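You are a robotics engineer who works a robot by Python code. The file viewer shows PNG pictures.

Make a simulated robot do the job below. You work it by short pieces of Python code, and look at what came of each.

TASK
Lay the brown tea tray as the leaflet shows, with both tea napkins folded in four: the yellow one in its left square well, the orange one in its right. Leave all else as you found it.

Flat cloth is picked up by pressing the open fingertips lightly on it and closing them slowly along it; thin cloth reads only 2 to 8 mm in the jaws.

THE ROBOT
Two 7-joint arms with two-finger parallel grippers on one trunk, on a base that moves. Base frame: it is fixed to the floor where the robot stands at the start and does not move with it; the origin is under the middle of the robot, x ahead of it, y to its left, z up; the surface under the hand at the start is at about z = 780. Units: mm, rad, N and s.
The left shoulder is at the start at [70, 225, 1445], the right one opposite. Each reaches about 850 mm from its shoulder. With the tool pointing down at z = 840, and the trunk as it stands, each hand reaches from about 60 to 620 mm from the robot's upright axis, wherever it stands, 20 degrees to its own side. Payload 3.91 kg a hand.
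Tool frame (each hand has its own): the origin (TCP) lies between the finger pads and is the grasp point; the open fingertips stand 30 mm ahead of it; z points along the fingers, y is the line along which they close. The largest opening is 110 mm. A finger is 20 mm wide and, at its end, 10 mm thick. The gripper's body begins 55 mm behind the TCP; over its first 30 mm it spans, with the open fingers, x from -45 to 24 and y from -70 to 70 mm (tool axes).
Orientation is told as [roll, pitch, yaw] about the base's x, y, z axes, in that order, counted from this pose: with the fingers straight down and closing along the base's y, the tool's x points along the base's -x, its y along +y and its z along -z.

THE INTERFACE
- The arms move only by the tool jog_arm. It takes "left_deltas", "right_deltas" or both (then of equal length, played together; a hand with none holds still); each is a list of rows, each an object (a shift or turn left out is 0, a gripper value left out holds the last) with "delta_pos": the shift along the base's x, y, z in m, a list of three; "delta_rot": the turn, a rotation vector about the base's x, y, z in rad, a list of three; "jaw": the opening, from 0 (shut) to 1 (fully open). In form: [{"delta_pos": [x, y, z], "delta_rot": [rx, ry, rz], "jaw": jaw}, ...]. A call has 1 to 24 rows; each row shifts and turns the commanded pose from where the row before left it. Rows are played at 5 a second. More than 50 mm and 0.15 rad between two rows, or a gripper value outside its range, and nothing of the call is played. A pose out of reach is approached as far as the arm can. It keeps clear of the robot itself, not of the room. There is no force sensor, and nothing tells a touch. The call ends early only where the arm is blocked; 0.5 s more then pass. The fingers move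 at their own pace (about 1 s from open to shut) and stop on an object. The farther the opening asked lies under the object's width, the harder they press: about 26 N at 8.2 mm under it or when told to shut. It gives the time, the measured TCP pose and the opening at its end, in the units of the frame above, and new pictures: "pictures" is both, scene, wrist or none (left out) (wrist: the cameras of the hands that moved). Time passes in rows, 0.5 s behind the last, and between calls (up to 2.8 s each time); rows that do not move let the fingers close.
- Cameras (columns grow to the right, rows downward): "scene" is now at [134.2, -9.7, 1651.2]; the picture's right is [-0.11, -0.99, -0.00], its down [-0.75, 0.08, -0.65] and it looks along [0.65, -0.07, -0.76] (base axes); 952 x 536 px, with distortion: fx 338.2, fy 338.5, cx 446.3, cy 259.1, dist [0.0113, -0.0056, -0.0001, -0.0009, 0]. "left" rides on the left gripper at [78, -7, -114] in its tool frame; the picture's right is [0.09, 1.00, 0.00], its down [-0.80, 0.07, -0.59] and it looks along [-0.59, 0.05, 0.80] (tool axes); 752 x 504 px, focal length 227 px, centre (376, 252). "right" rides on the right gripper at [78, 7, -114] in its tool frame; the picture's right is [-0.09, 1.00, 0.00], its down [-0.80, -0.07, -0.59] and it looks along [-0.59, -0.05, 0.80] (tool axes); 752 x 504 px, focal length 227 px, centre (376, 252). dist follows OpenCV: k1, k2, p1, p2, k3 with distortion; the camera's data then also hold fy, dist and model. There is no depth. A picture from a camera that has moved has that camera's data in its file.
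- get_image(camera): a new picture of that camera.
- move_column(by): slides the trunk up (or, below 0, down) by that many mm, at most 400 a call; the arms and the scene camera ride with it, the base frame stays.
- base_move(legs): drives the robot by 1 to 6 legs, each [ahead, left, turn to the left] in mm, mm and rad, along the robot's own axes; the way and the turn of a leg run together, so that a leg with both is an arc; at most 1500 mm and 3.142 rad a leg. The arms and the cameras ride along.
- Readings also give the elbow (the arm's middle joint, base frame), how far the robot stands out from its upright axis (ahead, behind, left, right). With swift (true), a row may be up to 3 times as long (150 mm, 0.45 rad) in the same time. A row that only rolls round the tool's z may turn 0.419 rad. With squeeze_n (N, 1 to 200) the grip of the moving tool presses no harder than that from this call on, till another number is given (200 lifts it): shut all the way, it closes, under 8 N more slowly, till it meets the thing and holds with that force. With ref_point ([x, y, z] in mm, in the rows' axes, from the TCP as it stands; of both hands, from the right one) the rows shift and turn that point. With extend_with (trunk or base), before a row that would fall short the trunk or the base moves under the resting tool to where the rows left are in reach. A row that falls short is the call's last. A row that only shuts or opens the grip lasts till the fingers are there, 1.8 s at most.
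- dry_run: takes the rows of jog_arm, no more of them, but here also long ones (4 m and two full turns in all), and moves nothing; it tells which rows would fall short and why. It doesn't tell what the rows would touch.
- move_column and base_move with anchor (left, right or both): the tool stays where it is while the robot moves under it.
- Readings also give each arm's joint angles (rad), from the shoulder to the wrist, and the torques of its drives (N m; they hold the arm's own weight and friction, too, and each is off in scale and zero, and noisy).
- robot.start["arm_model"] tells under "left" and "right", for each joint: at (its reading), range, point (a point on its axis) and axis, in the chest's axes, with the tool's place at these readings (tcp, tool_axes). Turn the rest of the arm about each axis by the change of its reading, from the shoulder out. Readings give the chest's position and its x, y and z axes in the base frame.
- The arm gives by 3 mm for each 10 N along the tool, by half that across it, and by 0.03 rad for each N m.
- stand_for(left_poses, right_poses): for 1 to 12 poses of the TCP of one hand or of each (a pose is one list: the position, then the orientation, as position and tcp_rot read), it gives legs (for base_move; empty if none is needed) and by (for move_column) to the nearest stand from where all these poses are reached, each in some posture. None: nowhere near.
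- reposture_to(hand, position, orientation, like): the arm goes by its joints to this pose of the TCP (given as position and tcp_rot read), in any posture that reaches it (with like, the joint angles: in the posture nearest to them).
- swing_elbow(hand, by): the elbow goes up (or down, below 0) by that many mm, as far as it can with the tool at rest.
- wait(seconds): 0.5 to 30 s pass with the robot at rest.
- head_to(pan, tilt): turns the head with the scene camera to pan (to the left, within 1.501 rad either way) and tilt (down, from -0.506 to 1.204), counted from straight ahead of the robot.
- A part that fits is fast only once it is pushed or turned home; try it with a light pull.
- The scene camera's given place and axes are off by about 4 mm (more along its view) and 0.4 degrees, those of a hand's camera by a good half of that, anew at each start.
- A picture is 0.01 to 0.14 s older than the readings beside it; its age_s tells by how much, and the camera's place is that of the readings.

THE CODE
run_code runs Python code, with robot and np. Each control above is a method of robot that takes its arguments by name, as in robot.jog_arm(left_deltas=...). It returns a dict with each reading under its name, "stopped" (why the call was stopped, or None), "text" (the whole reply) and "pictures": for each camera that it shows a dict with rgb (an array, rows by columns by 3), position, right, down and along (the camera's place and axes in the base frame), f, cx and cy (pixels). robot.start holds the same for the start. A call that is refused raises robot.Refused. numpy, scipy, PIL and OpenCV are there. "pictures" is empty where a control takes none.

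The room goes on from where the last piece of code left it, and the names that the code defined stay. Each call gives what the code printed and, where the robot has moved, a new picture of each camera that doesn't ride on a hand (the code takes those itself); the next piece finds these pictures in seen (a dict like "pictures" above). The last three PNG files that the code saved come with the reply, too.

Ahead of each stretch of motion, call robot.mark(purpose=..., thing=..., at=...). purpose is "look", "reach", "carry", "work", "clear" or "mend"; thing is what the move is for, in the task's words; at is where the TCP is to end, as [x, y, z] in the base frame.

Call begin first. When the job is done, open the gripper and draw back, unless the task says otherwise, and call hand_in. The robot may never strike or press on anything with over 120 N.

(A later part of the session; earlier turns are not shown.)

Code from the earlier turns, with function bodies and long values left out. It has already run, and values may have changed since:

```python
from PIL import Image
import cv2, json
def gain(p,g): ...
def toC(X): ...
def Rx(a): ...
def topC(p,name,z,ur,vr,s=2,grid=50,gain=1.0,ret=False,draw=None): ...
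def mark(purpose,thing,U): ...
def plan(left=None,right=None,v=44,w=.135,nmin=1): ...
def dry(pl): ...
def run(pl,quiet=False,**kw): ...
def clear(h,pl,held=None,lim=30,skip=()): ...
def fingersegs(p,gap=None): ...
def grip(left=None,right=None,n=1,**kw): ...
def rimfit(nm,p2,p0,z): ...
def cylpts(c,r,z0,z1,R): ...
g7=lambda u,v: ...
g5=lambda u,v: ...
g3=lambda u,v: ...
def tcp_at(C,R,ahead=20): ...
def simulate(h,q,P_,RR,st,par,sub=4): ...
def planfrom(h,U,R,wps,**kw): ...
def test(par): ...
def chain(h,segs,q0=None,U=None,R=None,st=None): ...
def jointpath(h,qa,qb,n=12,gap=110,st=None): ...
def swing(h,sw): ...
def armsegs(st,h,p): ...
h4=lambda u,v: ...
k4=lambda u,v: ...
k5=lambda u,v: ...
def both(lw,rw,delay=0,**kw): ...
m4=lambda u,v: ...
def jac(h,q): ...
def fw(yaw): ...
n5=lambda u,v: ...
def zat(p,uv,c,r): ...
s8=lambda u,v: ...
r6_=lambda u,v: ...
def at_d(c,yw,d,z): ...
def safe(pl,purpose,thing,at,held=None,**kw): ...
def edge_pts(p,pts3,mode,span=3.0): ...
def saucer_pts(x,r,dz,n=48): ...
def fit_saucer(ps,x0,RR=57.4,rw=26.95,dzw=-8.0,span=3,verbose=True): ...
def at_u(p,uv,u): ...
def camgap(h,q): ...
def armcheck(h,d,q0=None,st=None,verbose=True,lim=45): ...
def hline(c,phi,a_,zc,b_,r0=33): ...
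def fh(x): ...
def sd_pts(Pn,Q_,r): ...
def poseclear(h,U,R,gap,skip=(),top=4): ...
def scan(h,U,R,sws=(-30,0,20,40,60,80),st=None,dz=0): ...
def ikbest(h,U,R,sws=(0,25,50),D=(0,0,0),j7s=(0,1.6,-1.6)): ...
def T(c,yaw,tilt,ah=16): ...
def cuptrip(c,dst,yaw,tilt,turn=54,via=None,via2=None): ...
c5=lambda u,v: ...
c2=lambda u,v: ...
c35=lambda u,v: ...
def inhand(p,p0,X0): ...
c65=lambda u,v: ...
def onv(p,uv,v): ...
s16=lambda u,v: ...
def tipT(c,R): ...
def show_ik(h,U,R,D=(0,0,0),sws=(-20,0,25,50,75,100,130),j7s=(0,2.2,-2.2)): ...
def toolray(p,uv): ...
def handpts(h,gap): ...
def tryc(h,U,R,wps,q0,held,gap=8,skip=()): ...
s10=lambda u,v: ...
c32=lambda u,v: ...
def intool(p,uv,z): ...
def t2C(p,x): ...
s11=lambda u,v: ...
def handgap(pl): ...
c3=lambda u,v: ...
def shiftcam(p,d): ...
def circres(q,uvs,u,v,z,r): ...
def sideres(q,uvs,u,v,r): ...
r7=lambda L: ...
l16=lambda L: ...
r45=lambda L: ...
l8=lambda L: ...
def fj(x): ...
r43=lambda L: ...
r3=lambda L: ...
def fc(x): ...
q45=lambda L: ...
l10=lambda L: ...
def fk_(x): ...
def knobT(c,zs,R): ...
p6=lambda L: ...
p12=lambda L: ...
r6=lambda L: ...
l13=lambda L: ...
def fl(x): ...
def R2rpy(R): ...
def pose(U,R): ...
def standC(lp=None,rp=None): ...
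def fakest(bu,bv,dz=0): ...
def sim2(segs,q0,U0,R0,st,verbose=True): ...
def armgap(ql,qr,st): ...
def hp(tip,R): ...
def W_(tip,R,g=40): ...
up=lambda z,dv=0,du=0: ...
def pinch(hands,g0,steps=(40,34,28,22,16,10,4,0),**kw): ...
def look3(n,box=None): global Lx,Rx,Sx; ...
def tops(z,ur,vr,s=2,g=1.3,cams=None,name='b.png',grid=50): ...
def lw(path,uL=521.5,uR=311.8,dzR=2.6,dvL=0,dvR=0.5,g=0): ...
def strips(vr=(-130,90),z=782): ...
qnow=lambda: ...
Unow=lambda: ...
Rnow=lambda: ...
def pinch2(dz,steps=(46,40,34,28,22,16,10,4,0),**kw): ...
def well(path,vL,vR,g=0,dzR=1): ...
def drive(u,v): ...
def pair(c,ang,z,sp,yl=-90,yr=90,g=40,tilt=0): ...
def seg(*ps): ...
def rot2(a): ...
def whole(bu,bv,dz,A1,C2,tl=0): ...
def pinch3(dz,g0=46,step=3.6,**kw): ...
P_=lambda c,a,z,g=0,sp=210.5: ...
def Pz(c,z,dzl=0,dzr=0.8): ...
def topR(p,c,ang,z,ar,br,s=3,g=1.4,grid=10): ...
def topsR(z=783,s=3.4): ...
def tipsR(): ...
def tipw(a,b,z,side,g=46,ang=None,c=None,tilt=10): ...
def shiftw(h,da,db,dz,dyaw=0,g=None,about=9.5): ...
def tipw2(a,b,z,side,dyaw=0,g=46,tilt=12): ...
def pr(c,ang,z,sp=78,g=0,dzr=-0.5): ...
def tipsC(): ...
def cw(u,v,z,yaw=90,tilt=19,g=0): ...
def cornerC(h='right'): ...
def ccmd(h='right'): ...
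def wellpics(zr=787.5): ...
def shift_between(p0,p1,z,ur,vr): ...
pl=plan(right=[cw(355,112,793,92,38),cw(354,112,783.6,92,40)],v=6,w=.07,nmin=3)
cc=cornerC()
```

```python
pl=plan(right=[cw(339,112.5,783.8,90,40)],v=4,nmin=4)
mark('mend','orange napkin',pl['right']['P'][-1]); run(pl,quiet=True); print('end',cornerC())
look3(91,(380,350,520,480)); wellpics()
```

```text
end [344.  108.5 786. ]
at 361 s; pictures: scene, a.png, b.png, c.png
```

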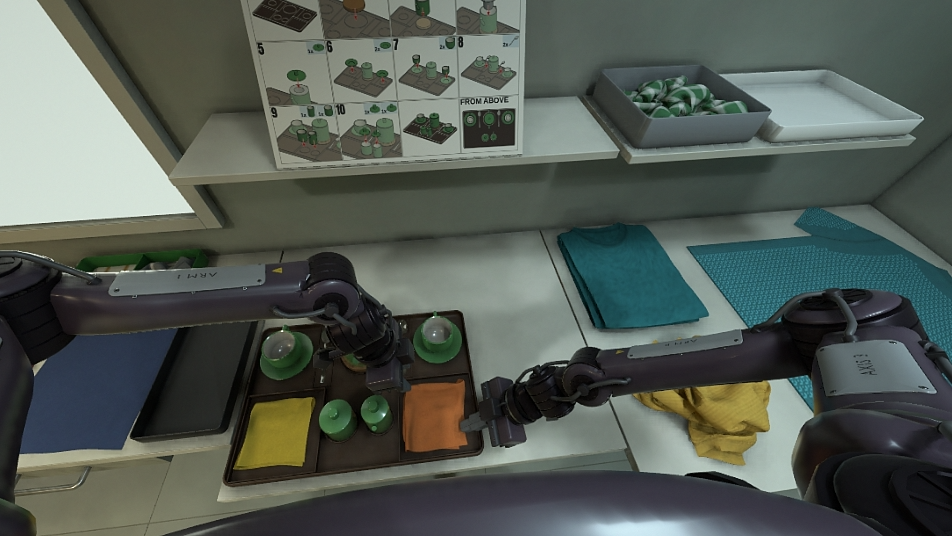

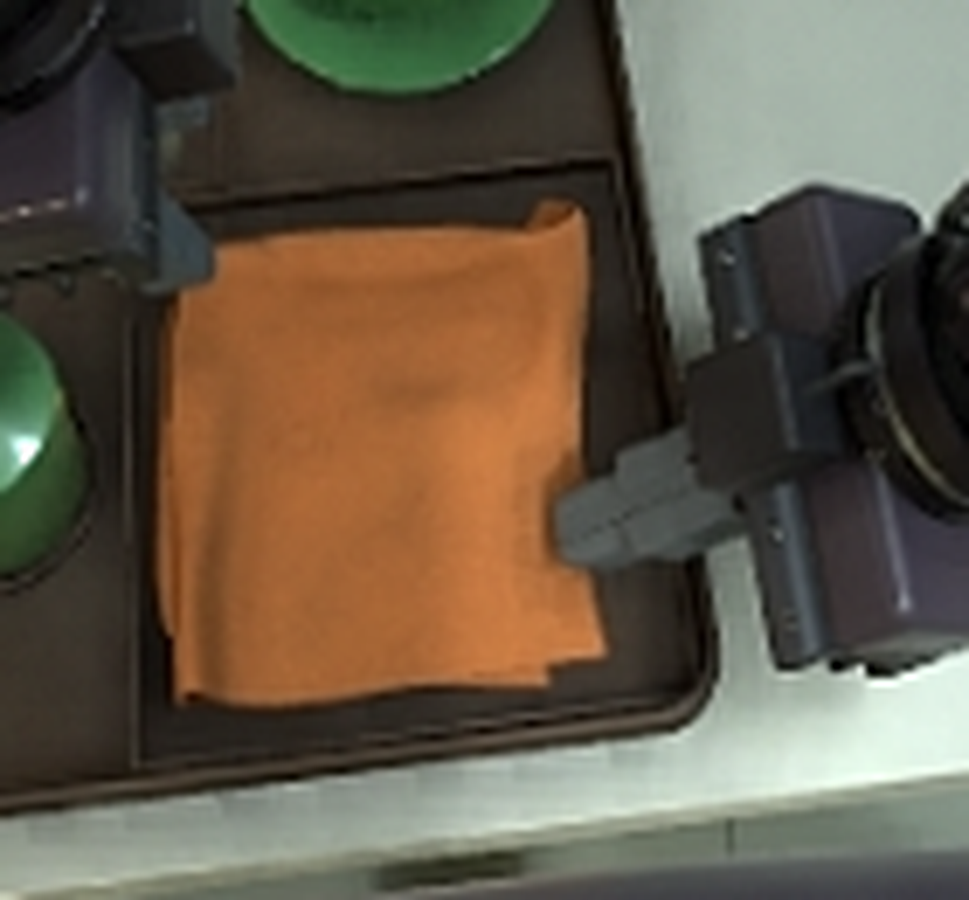

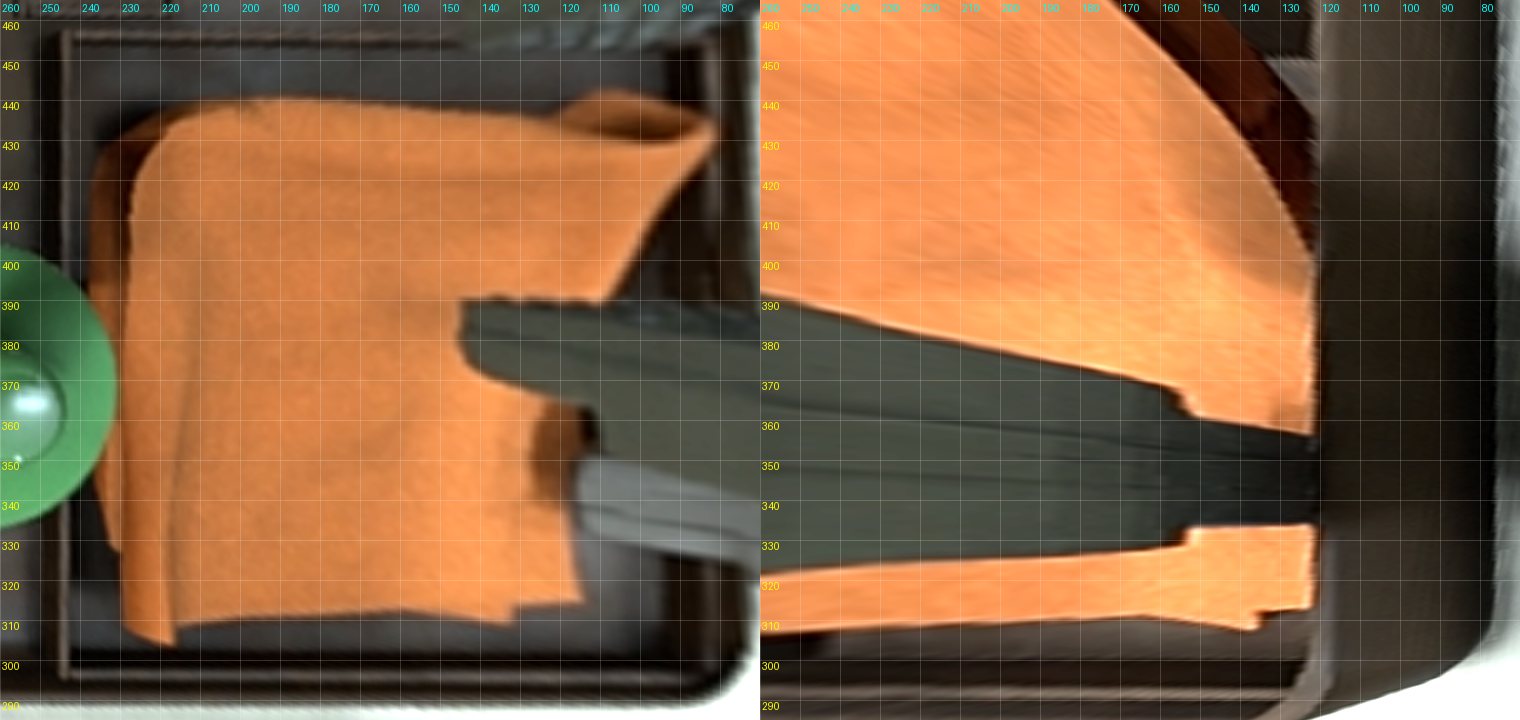

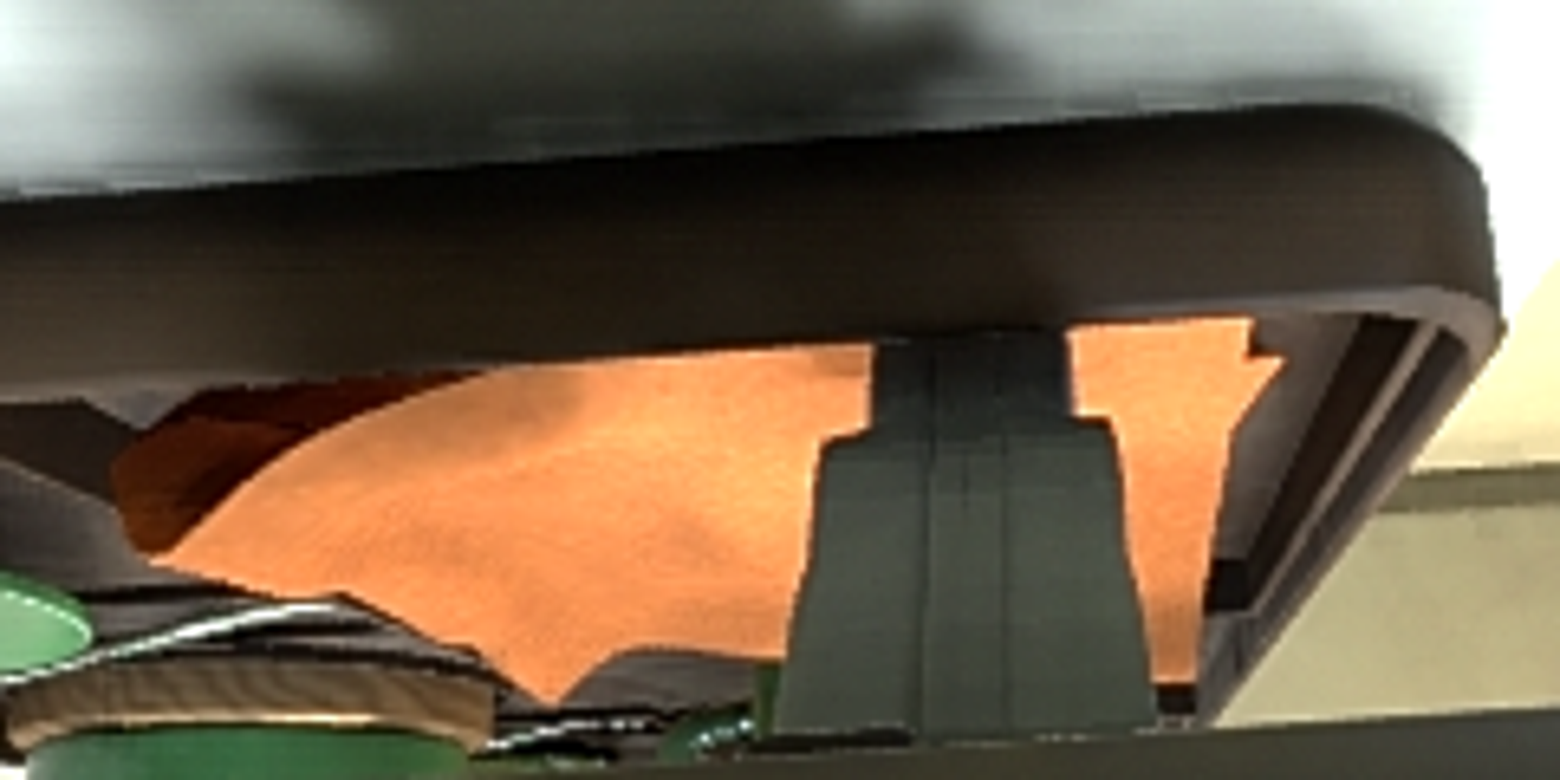

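```python
pl=plan(right=[cw(343,112,793,90,38),cw(354,115,794,92,33),cw(355,115.3,784,92,32)],v=7,w=.07,nmin=3)
mark('mend','orange napkin',pl['right']['P'][-1]); run(pl,quiet=True); cc=cornerC(); print('touch',cc)
look3(92,(380,350,520,480)); wellpics()
Image.fromarray(gain(Rx,2.2)['rgb']).crop((330,185,430,235)).resize((1500,750),Image.BICUBIC).save('c.png')
```

```text
touch [355.4 112.7 786.6]
at 363 s; pictures: scene, a.png, b.png, c.png
```

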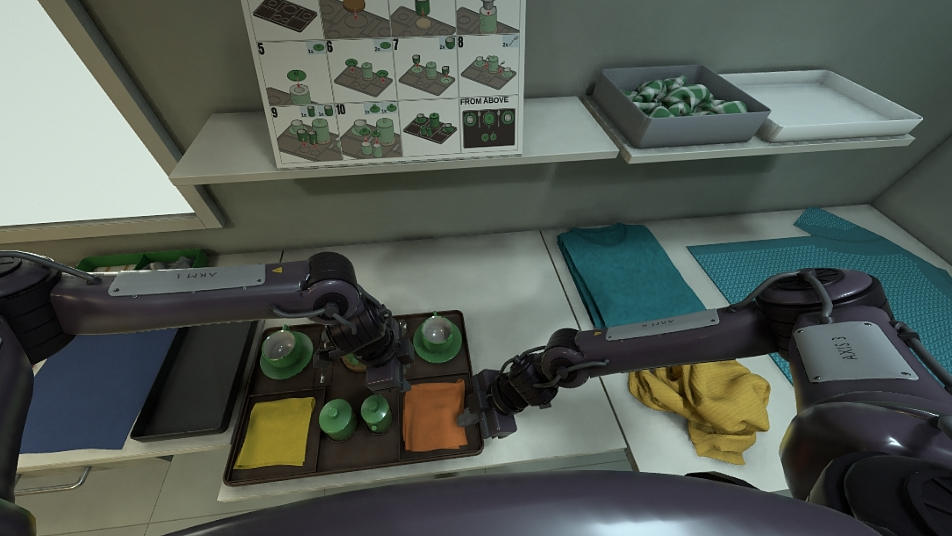

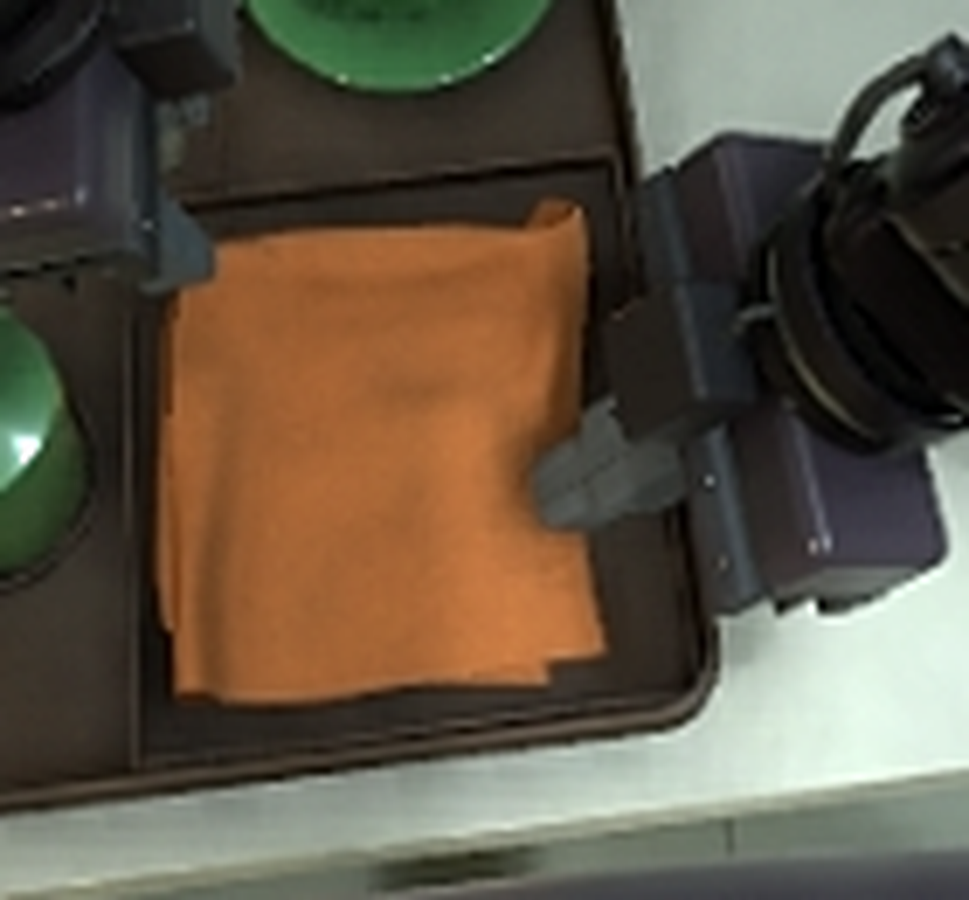

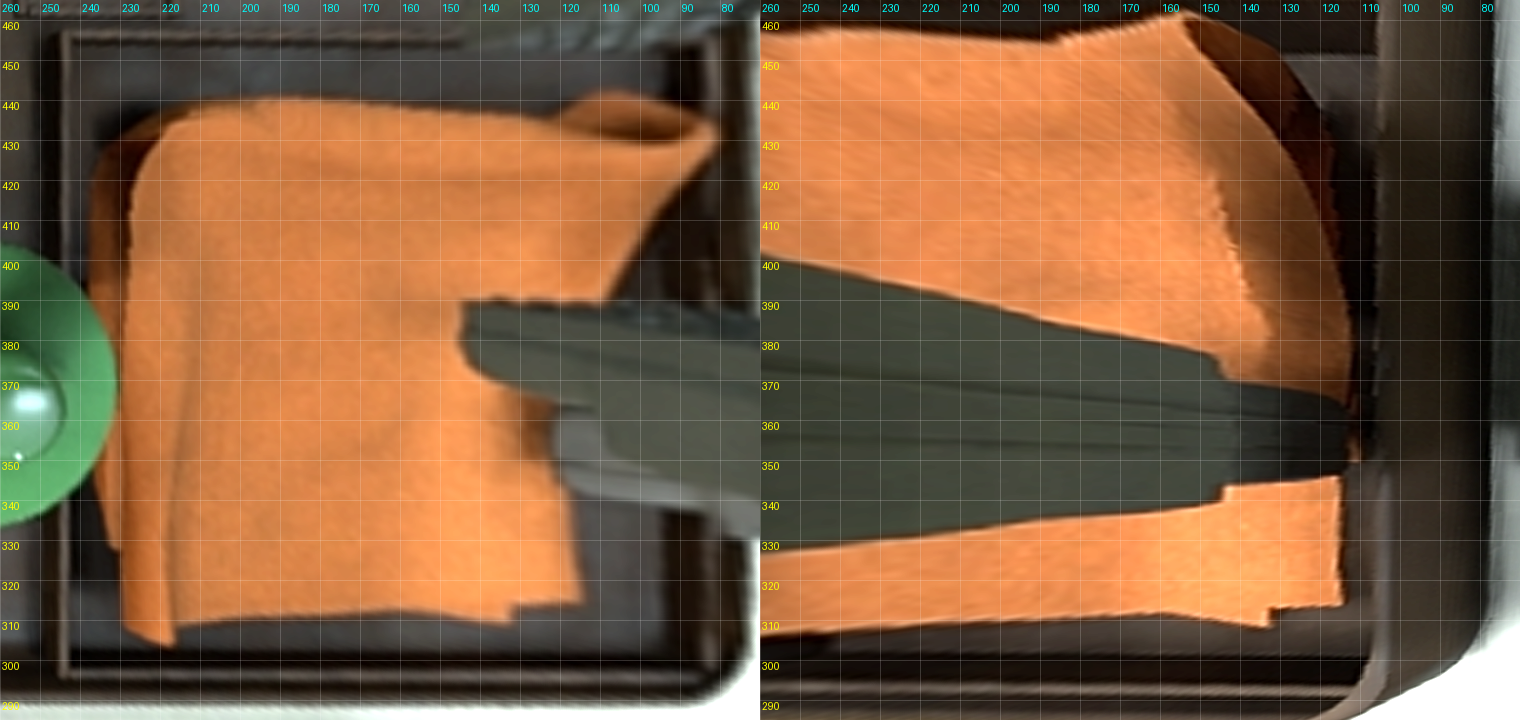

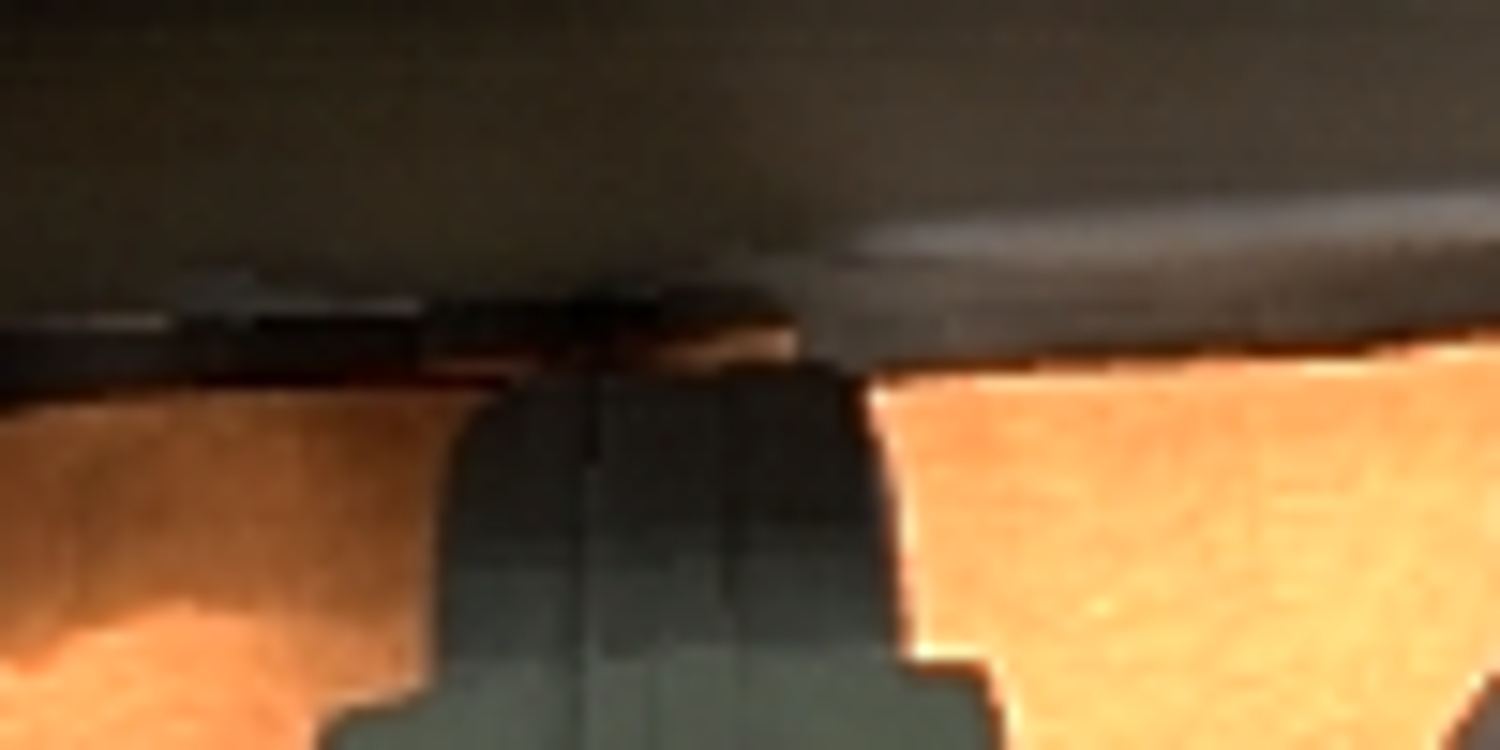

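```python
pl=plan(right=[cw(354,115.3,783.4,92,32),cw(339,115.3,783.4,91,32)],v=4,nmin=4)
mark('mend','orange napkin',pl['right']['P'][-1]); run(pl,quiet=True); print('end',cornerC())
look3(93,(380,350,520,480)); wellpics()
```

```text
end [342.  113.2 786.5]
at 364 s; pictures: scene, a.png, b.png, c.png
```

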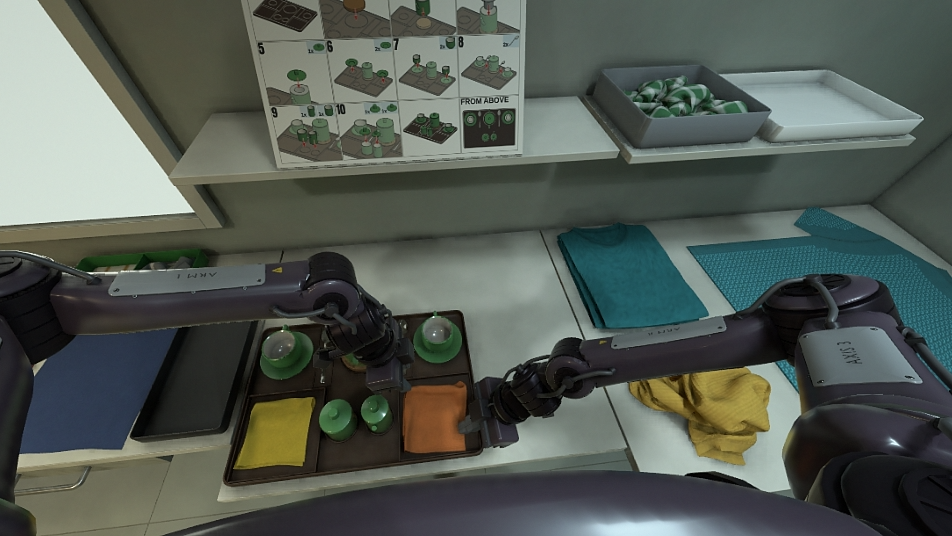

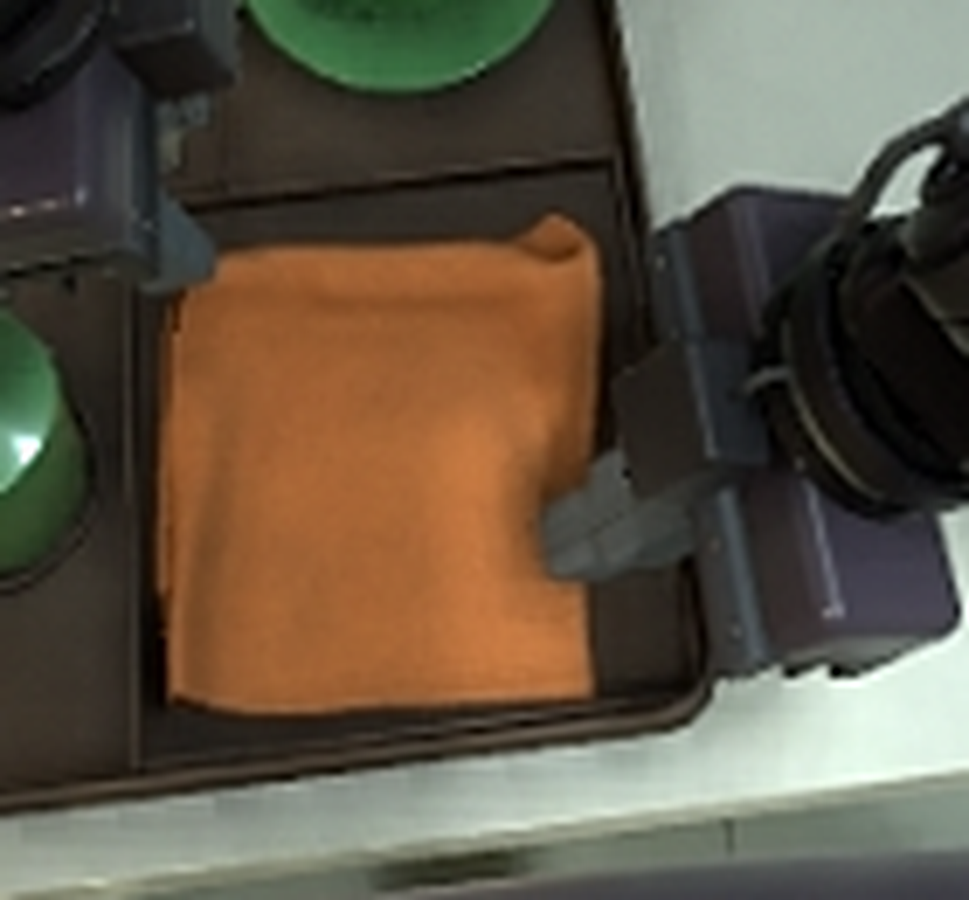

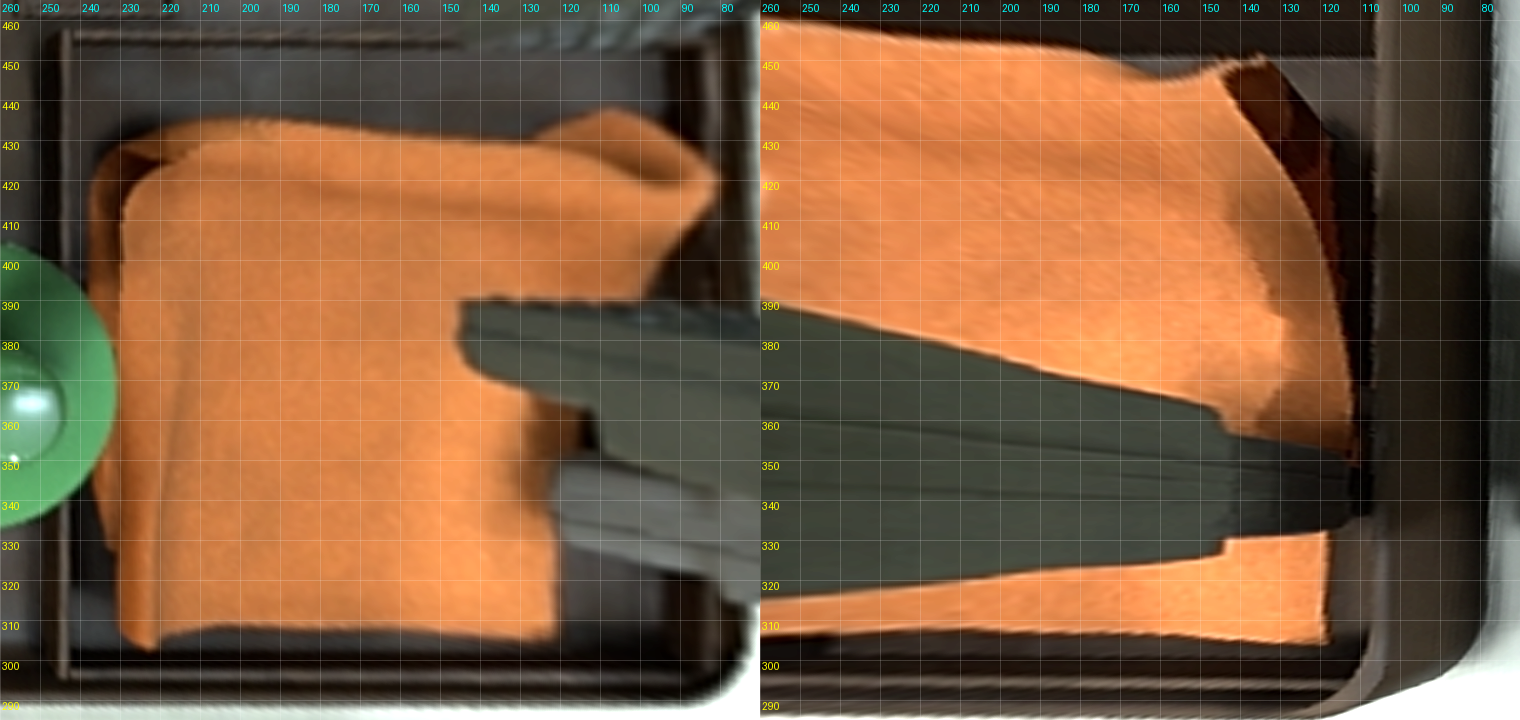

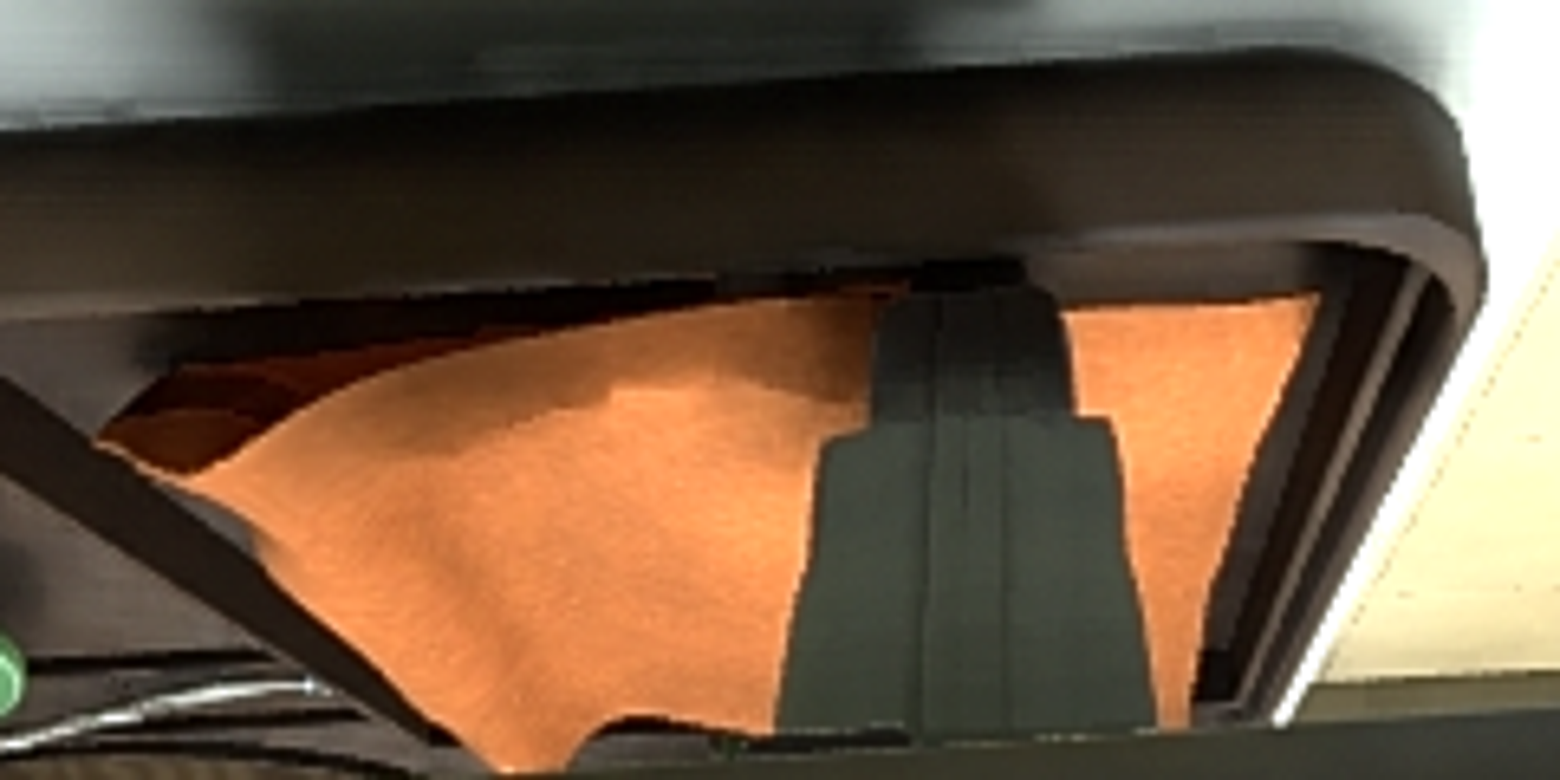

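```python
print(cornerC(), tipsC())
look3(1,(380,350,520,480))
wellpics()
```

```text
left tip [415.4 221.8 900.9]
right tip [341.8 121.2 791.6]
[342.  113.2 786.5] None
at 364 s; pictures: a.png, b.png, c.png
```

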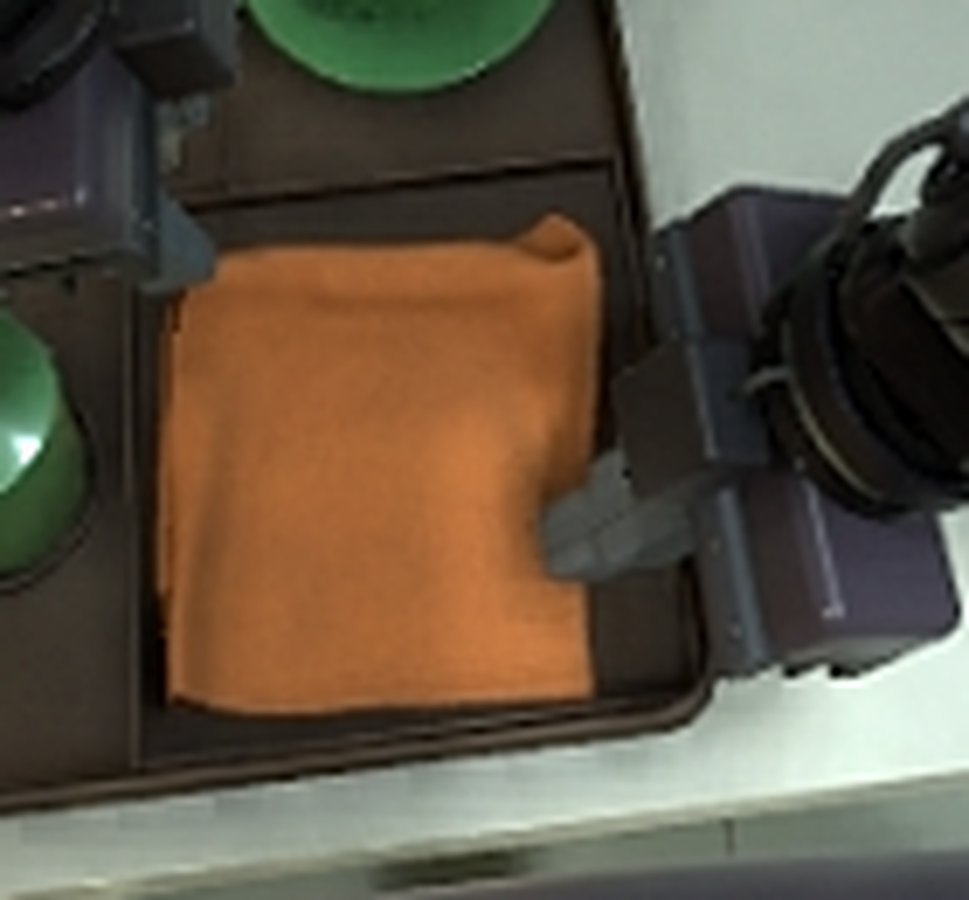

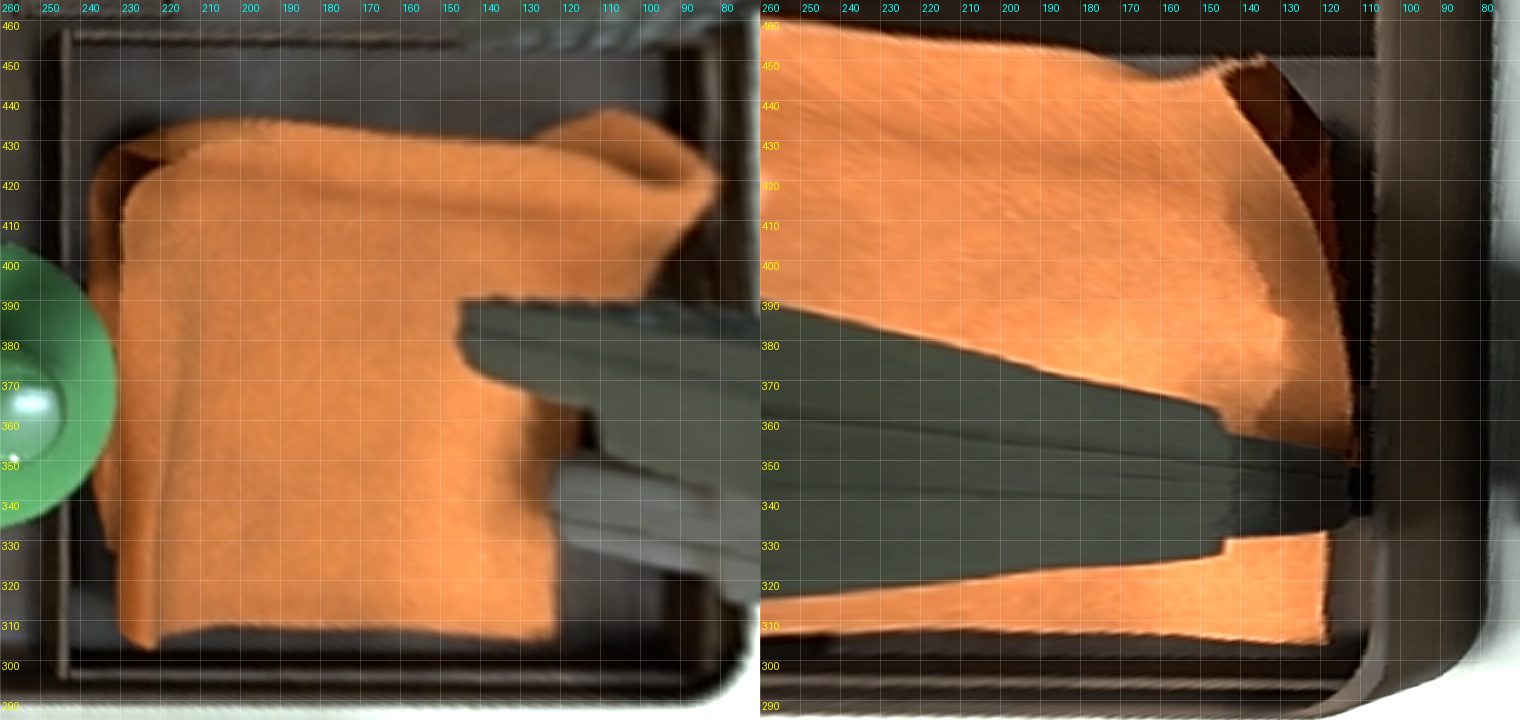

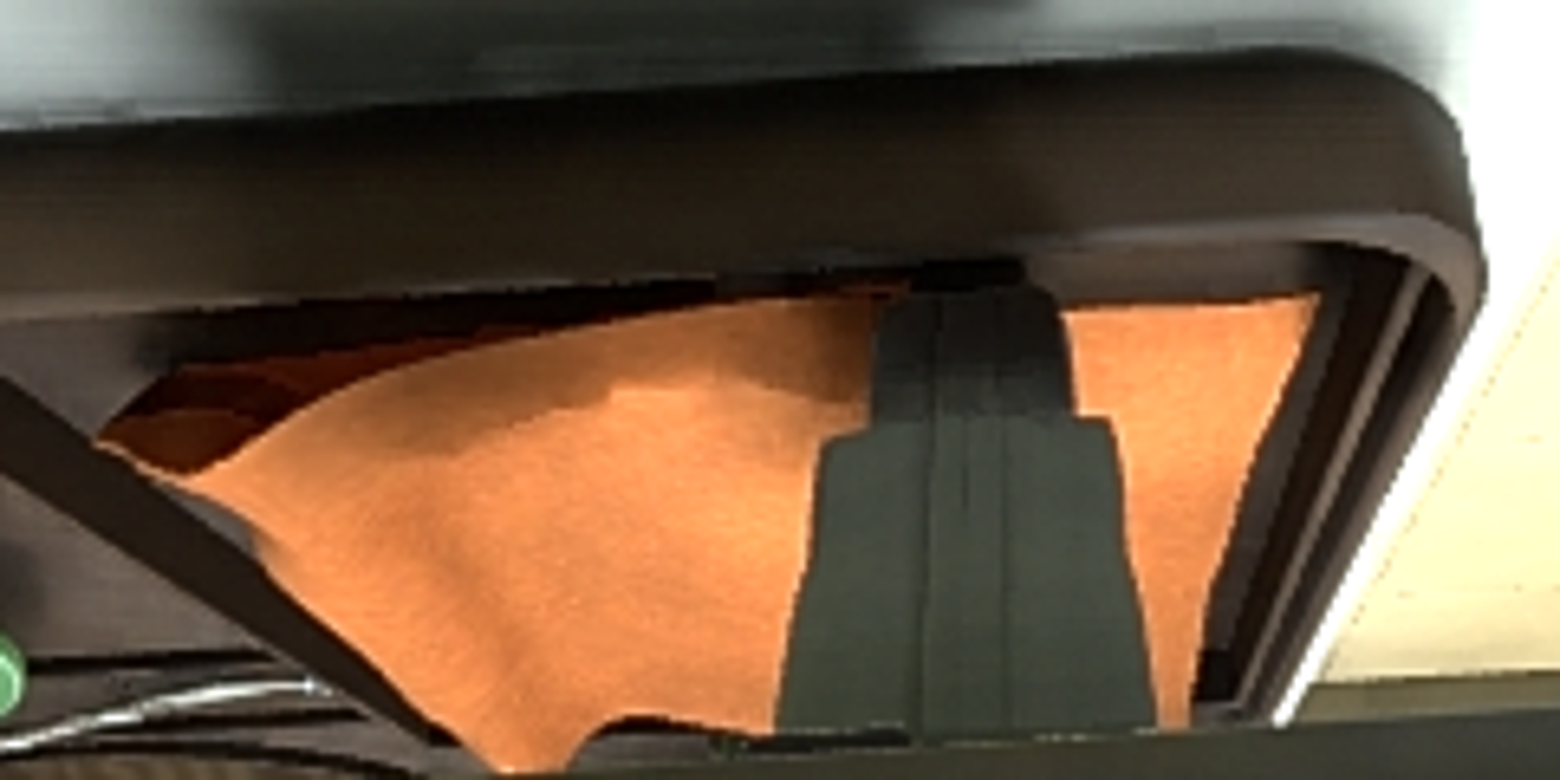

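```python
pl=plan(right=[cw(339,115.3,790,91,31),cw(333,119,803,91,26)],v=14,w=.06,nmin=3)
safe(pl,'clear','orange napkin',list(pl and toC(pl['right']['P'][-1])) if False else list(pl['right']['P'][-1]))
print(cornerC())
look3(1,(380,350,520,480))
wellpics()
```

```text
right clearances [(('finger', 'tray'), (-0.6, 0.0)), (('finger', 'counter'), (3.4, 0.0))]
right maxerr 0.0 margins [1.83 1.19 0.48 0.57 0.98 1.73 2.16] maxstep 0.07 swivel [103, 102, 101, 100] end [ 1.13  0.79 -2.07  1.94 -0.48 -0.28  0.84] []
   camgap [80, 79, 77, 76]
3 rows; every row is in reach
err {'right': (array([-1.5, -3.1,  0.3]), array([-0.04, -0.26,  0.08]))}
left C [415.4 229.1 930.6] z [-0.002 -0.234 -0.972] y [ 1.   -0.01  0.  ] gap 32.4 q [ 1.38  0.58 -1.85  1.93 -1.03 -0.22  1.26] elb [ 367.  556. 1277.]
right C [331.5 111.2 834.7] z [-0.004  0.438 -0.899] y [-1.    -0.019 -0.004] gap 0.0 q [ 1.13  0.81 -2.07  1.97 -0.48 -0.3   0.83] elb [ 299. -245. 1227.]
base [ 36.7 182.9   0. ] -0.5 chest z 1331.4 t 365.1 stopped None
[331.6 115.9 803.3]
at 365 s; pictures: scene, a.png, b.png, c.png
```

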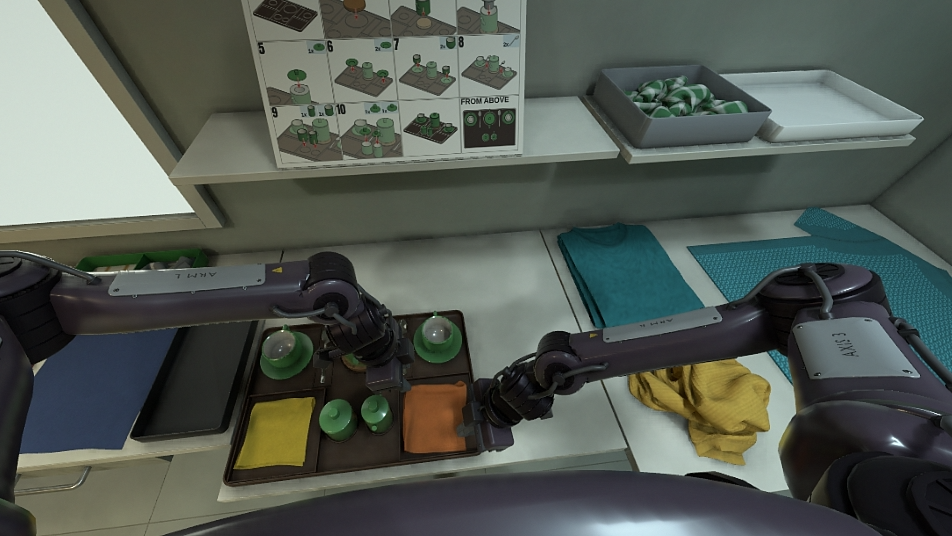

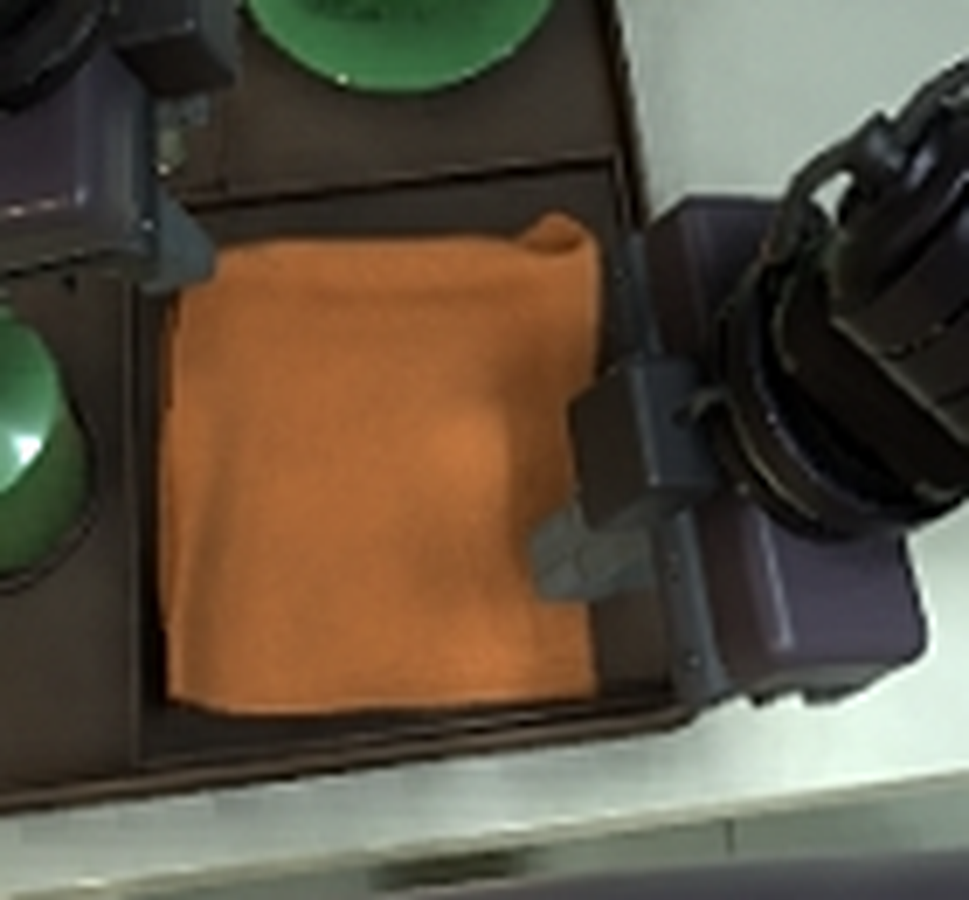

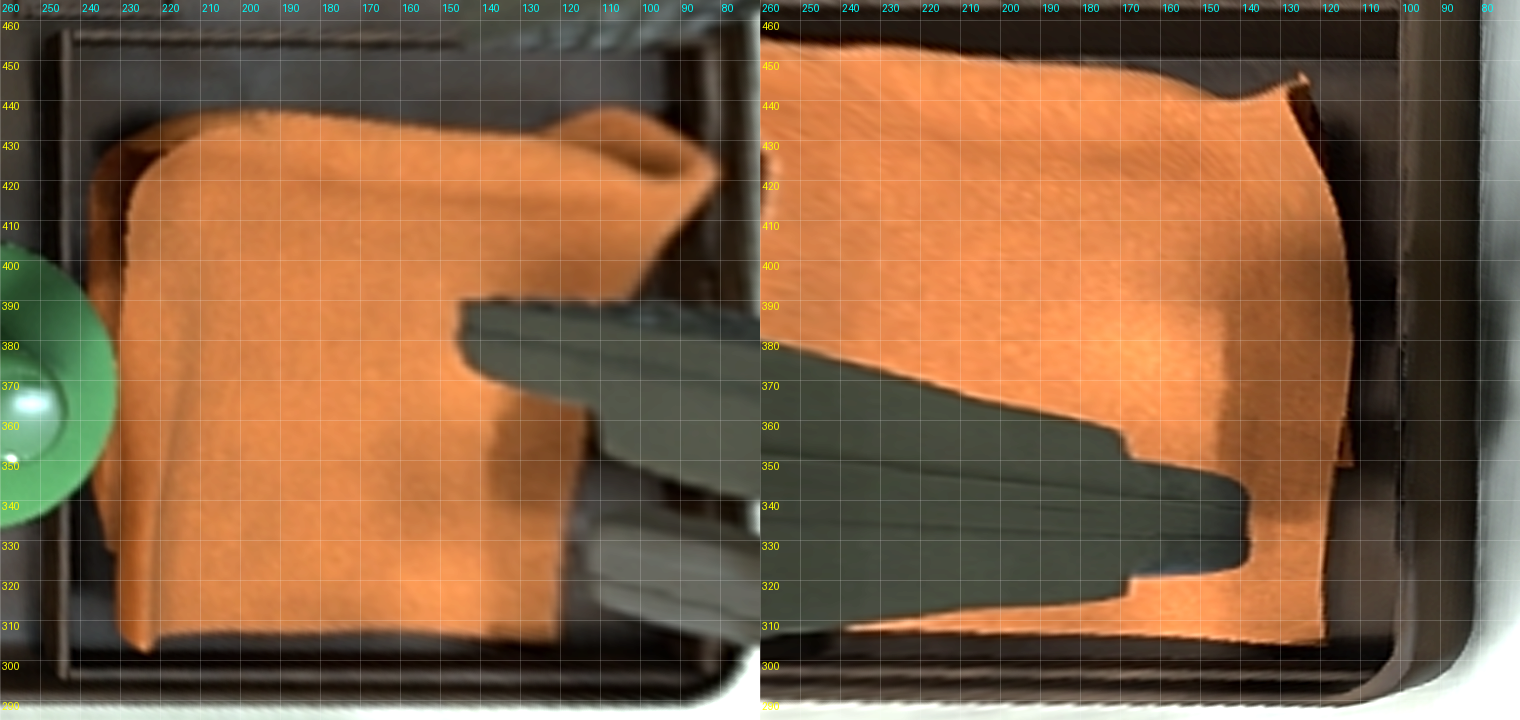

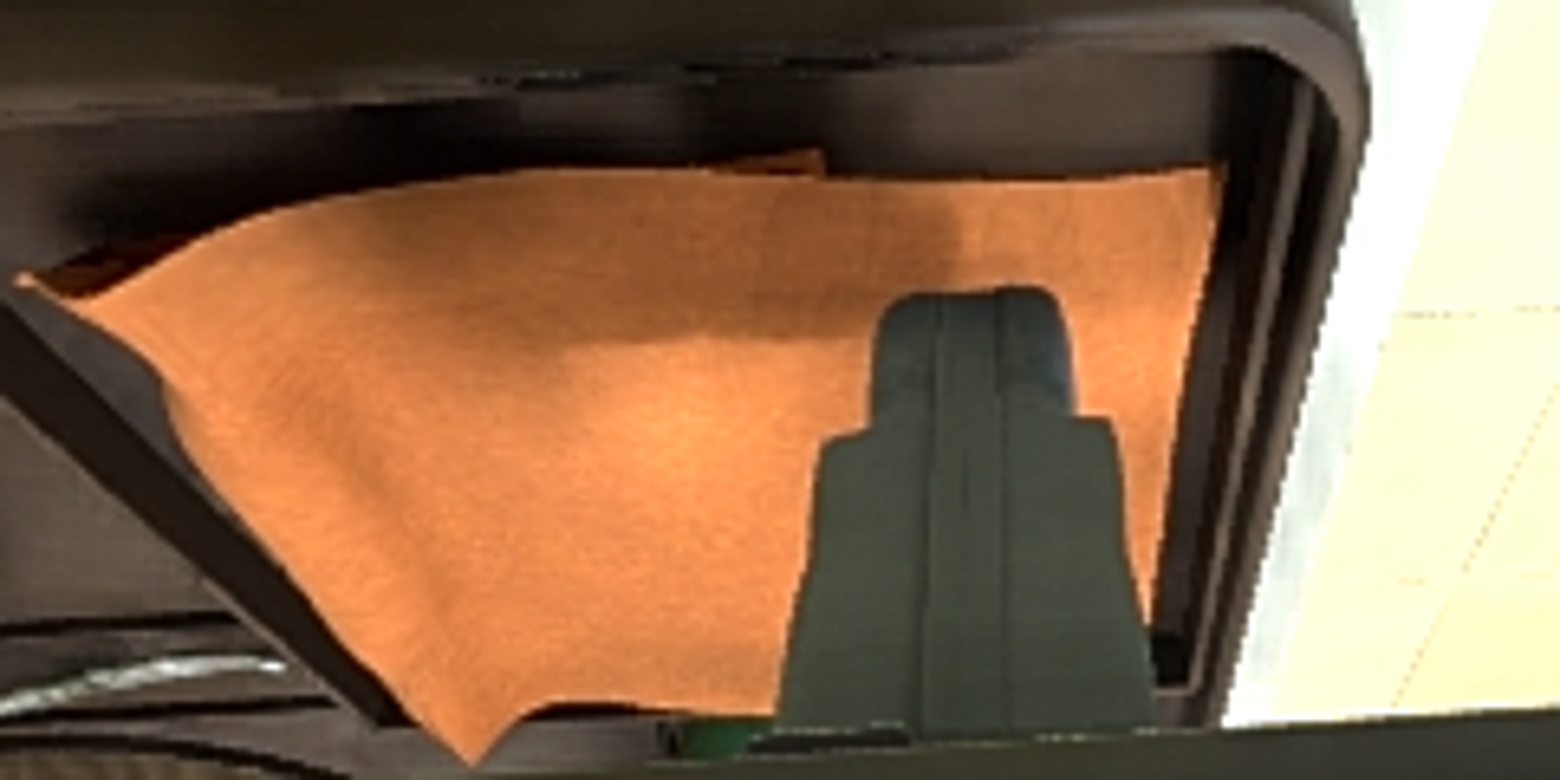

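```python
for p in (Sx,Lx,Rx): print(toC(np.array(p['position'])).round(1))
I1=topC(Sx,None,788,(285,465),(70,260),s=4,grid=10,gain=1.5)
I1.save('a.png')
Image.fromarray(gain(Rx,2.6)['rgb']).crop((215,170,375,240)).resize((1600,700),Image.BICUBIC).save('c.png')
Image.fromarray(gain(Lx,1.6)['rgb']).save('b.png')
```

```text
[ 173.4  176.5 1537.2]
[ 411.8  331.9 1025.3]
[328.   -8.1 904.2]
at 365 s; pictures: a.png, c.png, b.png
```

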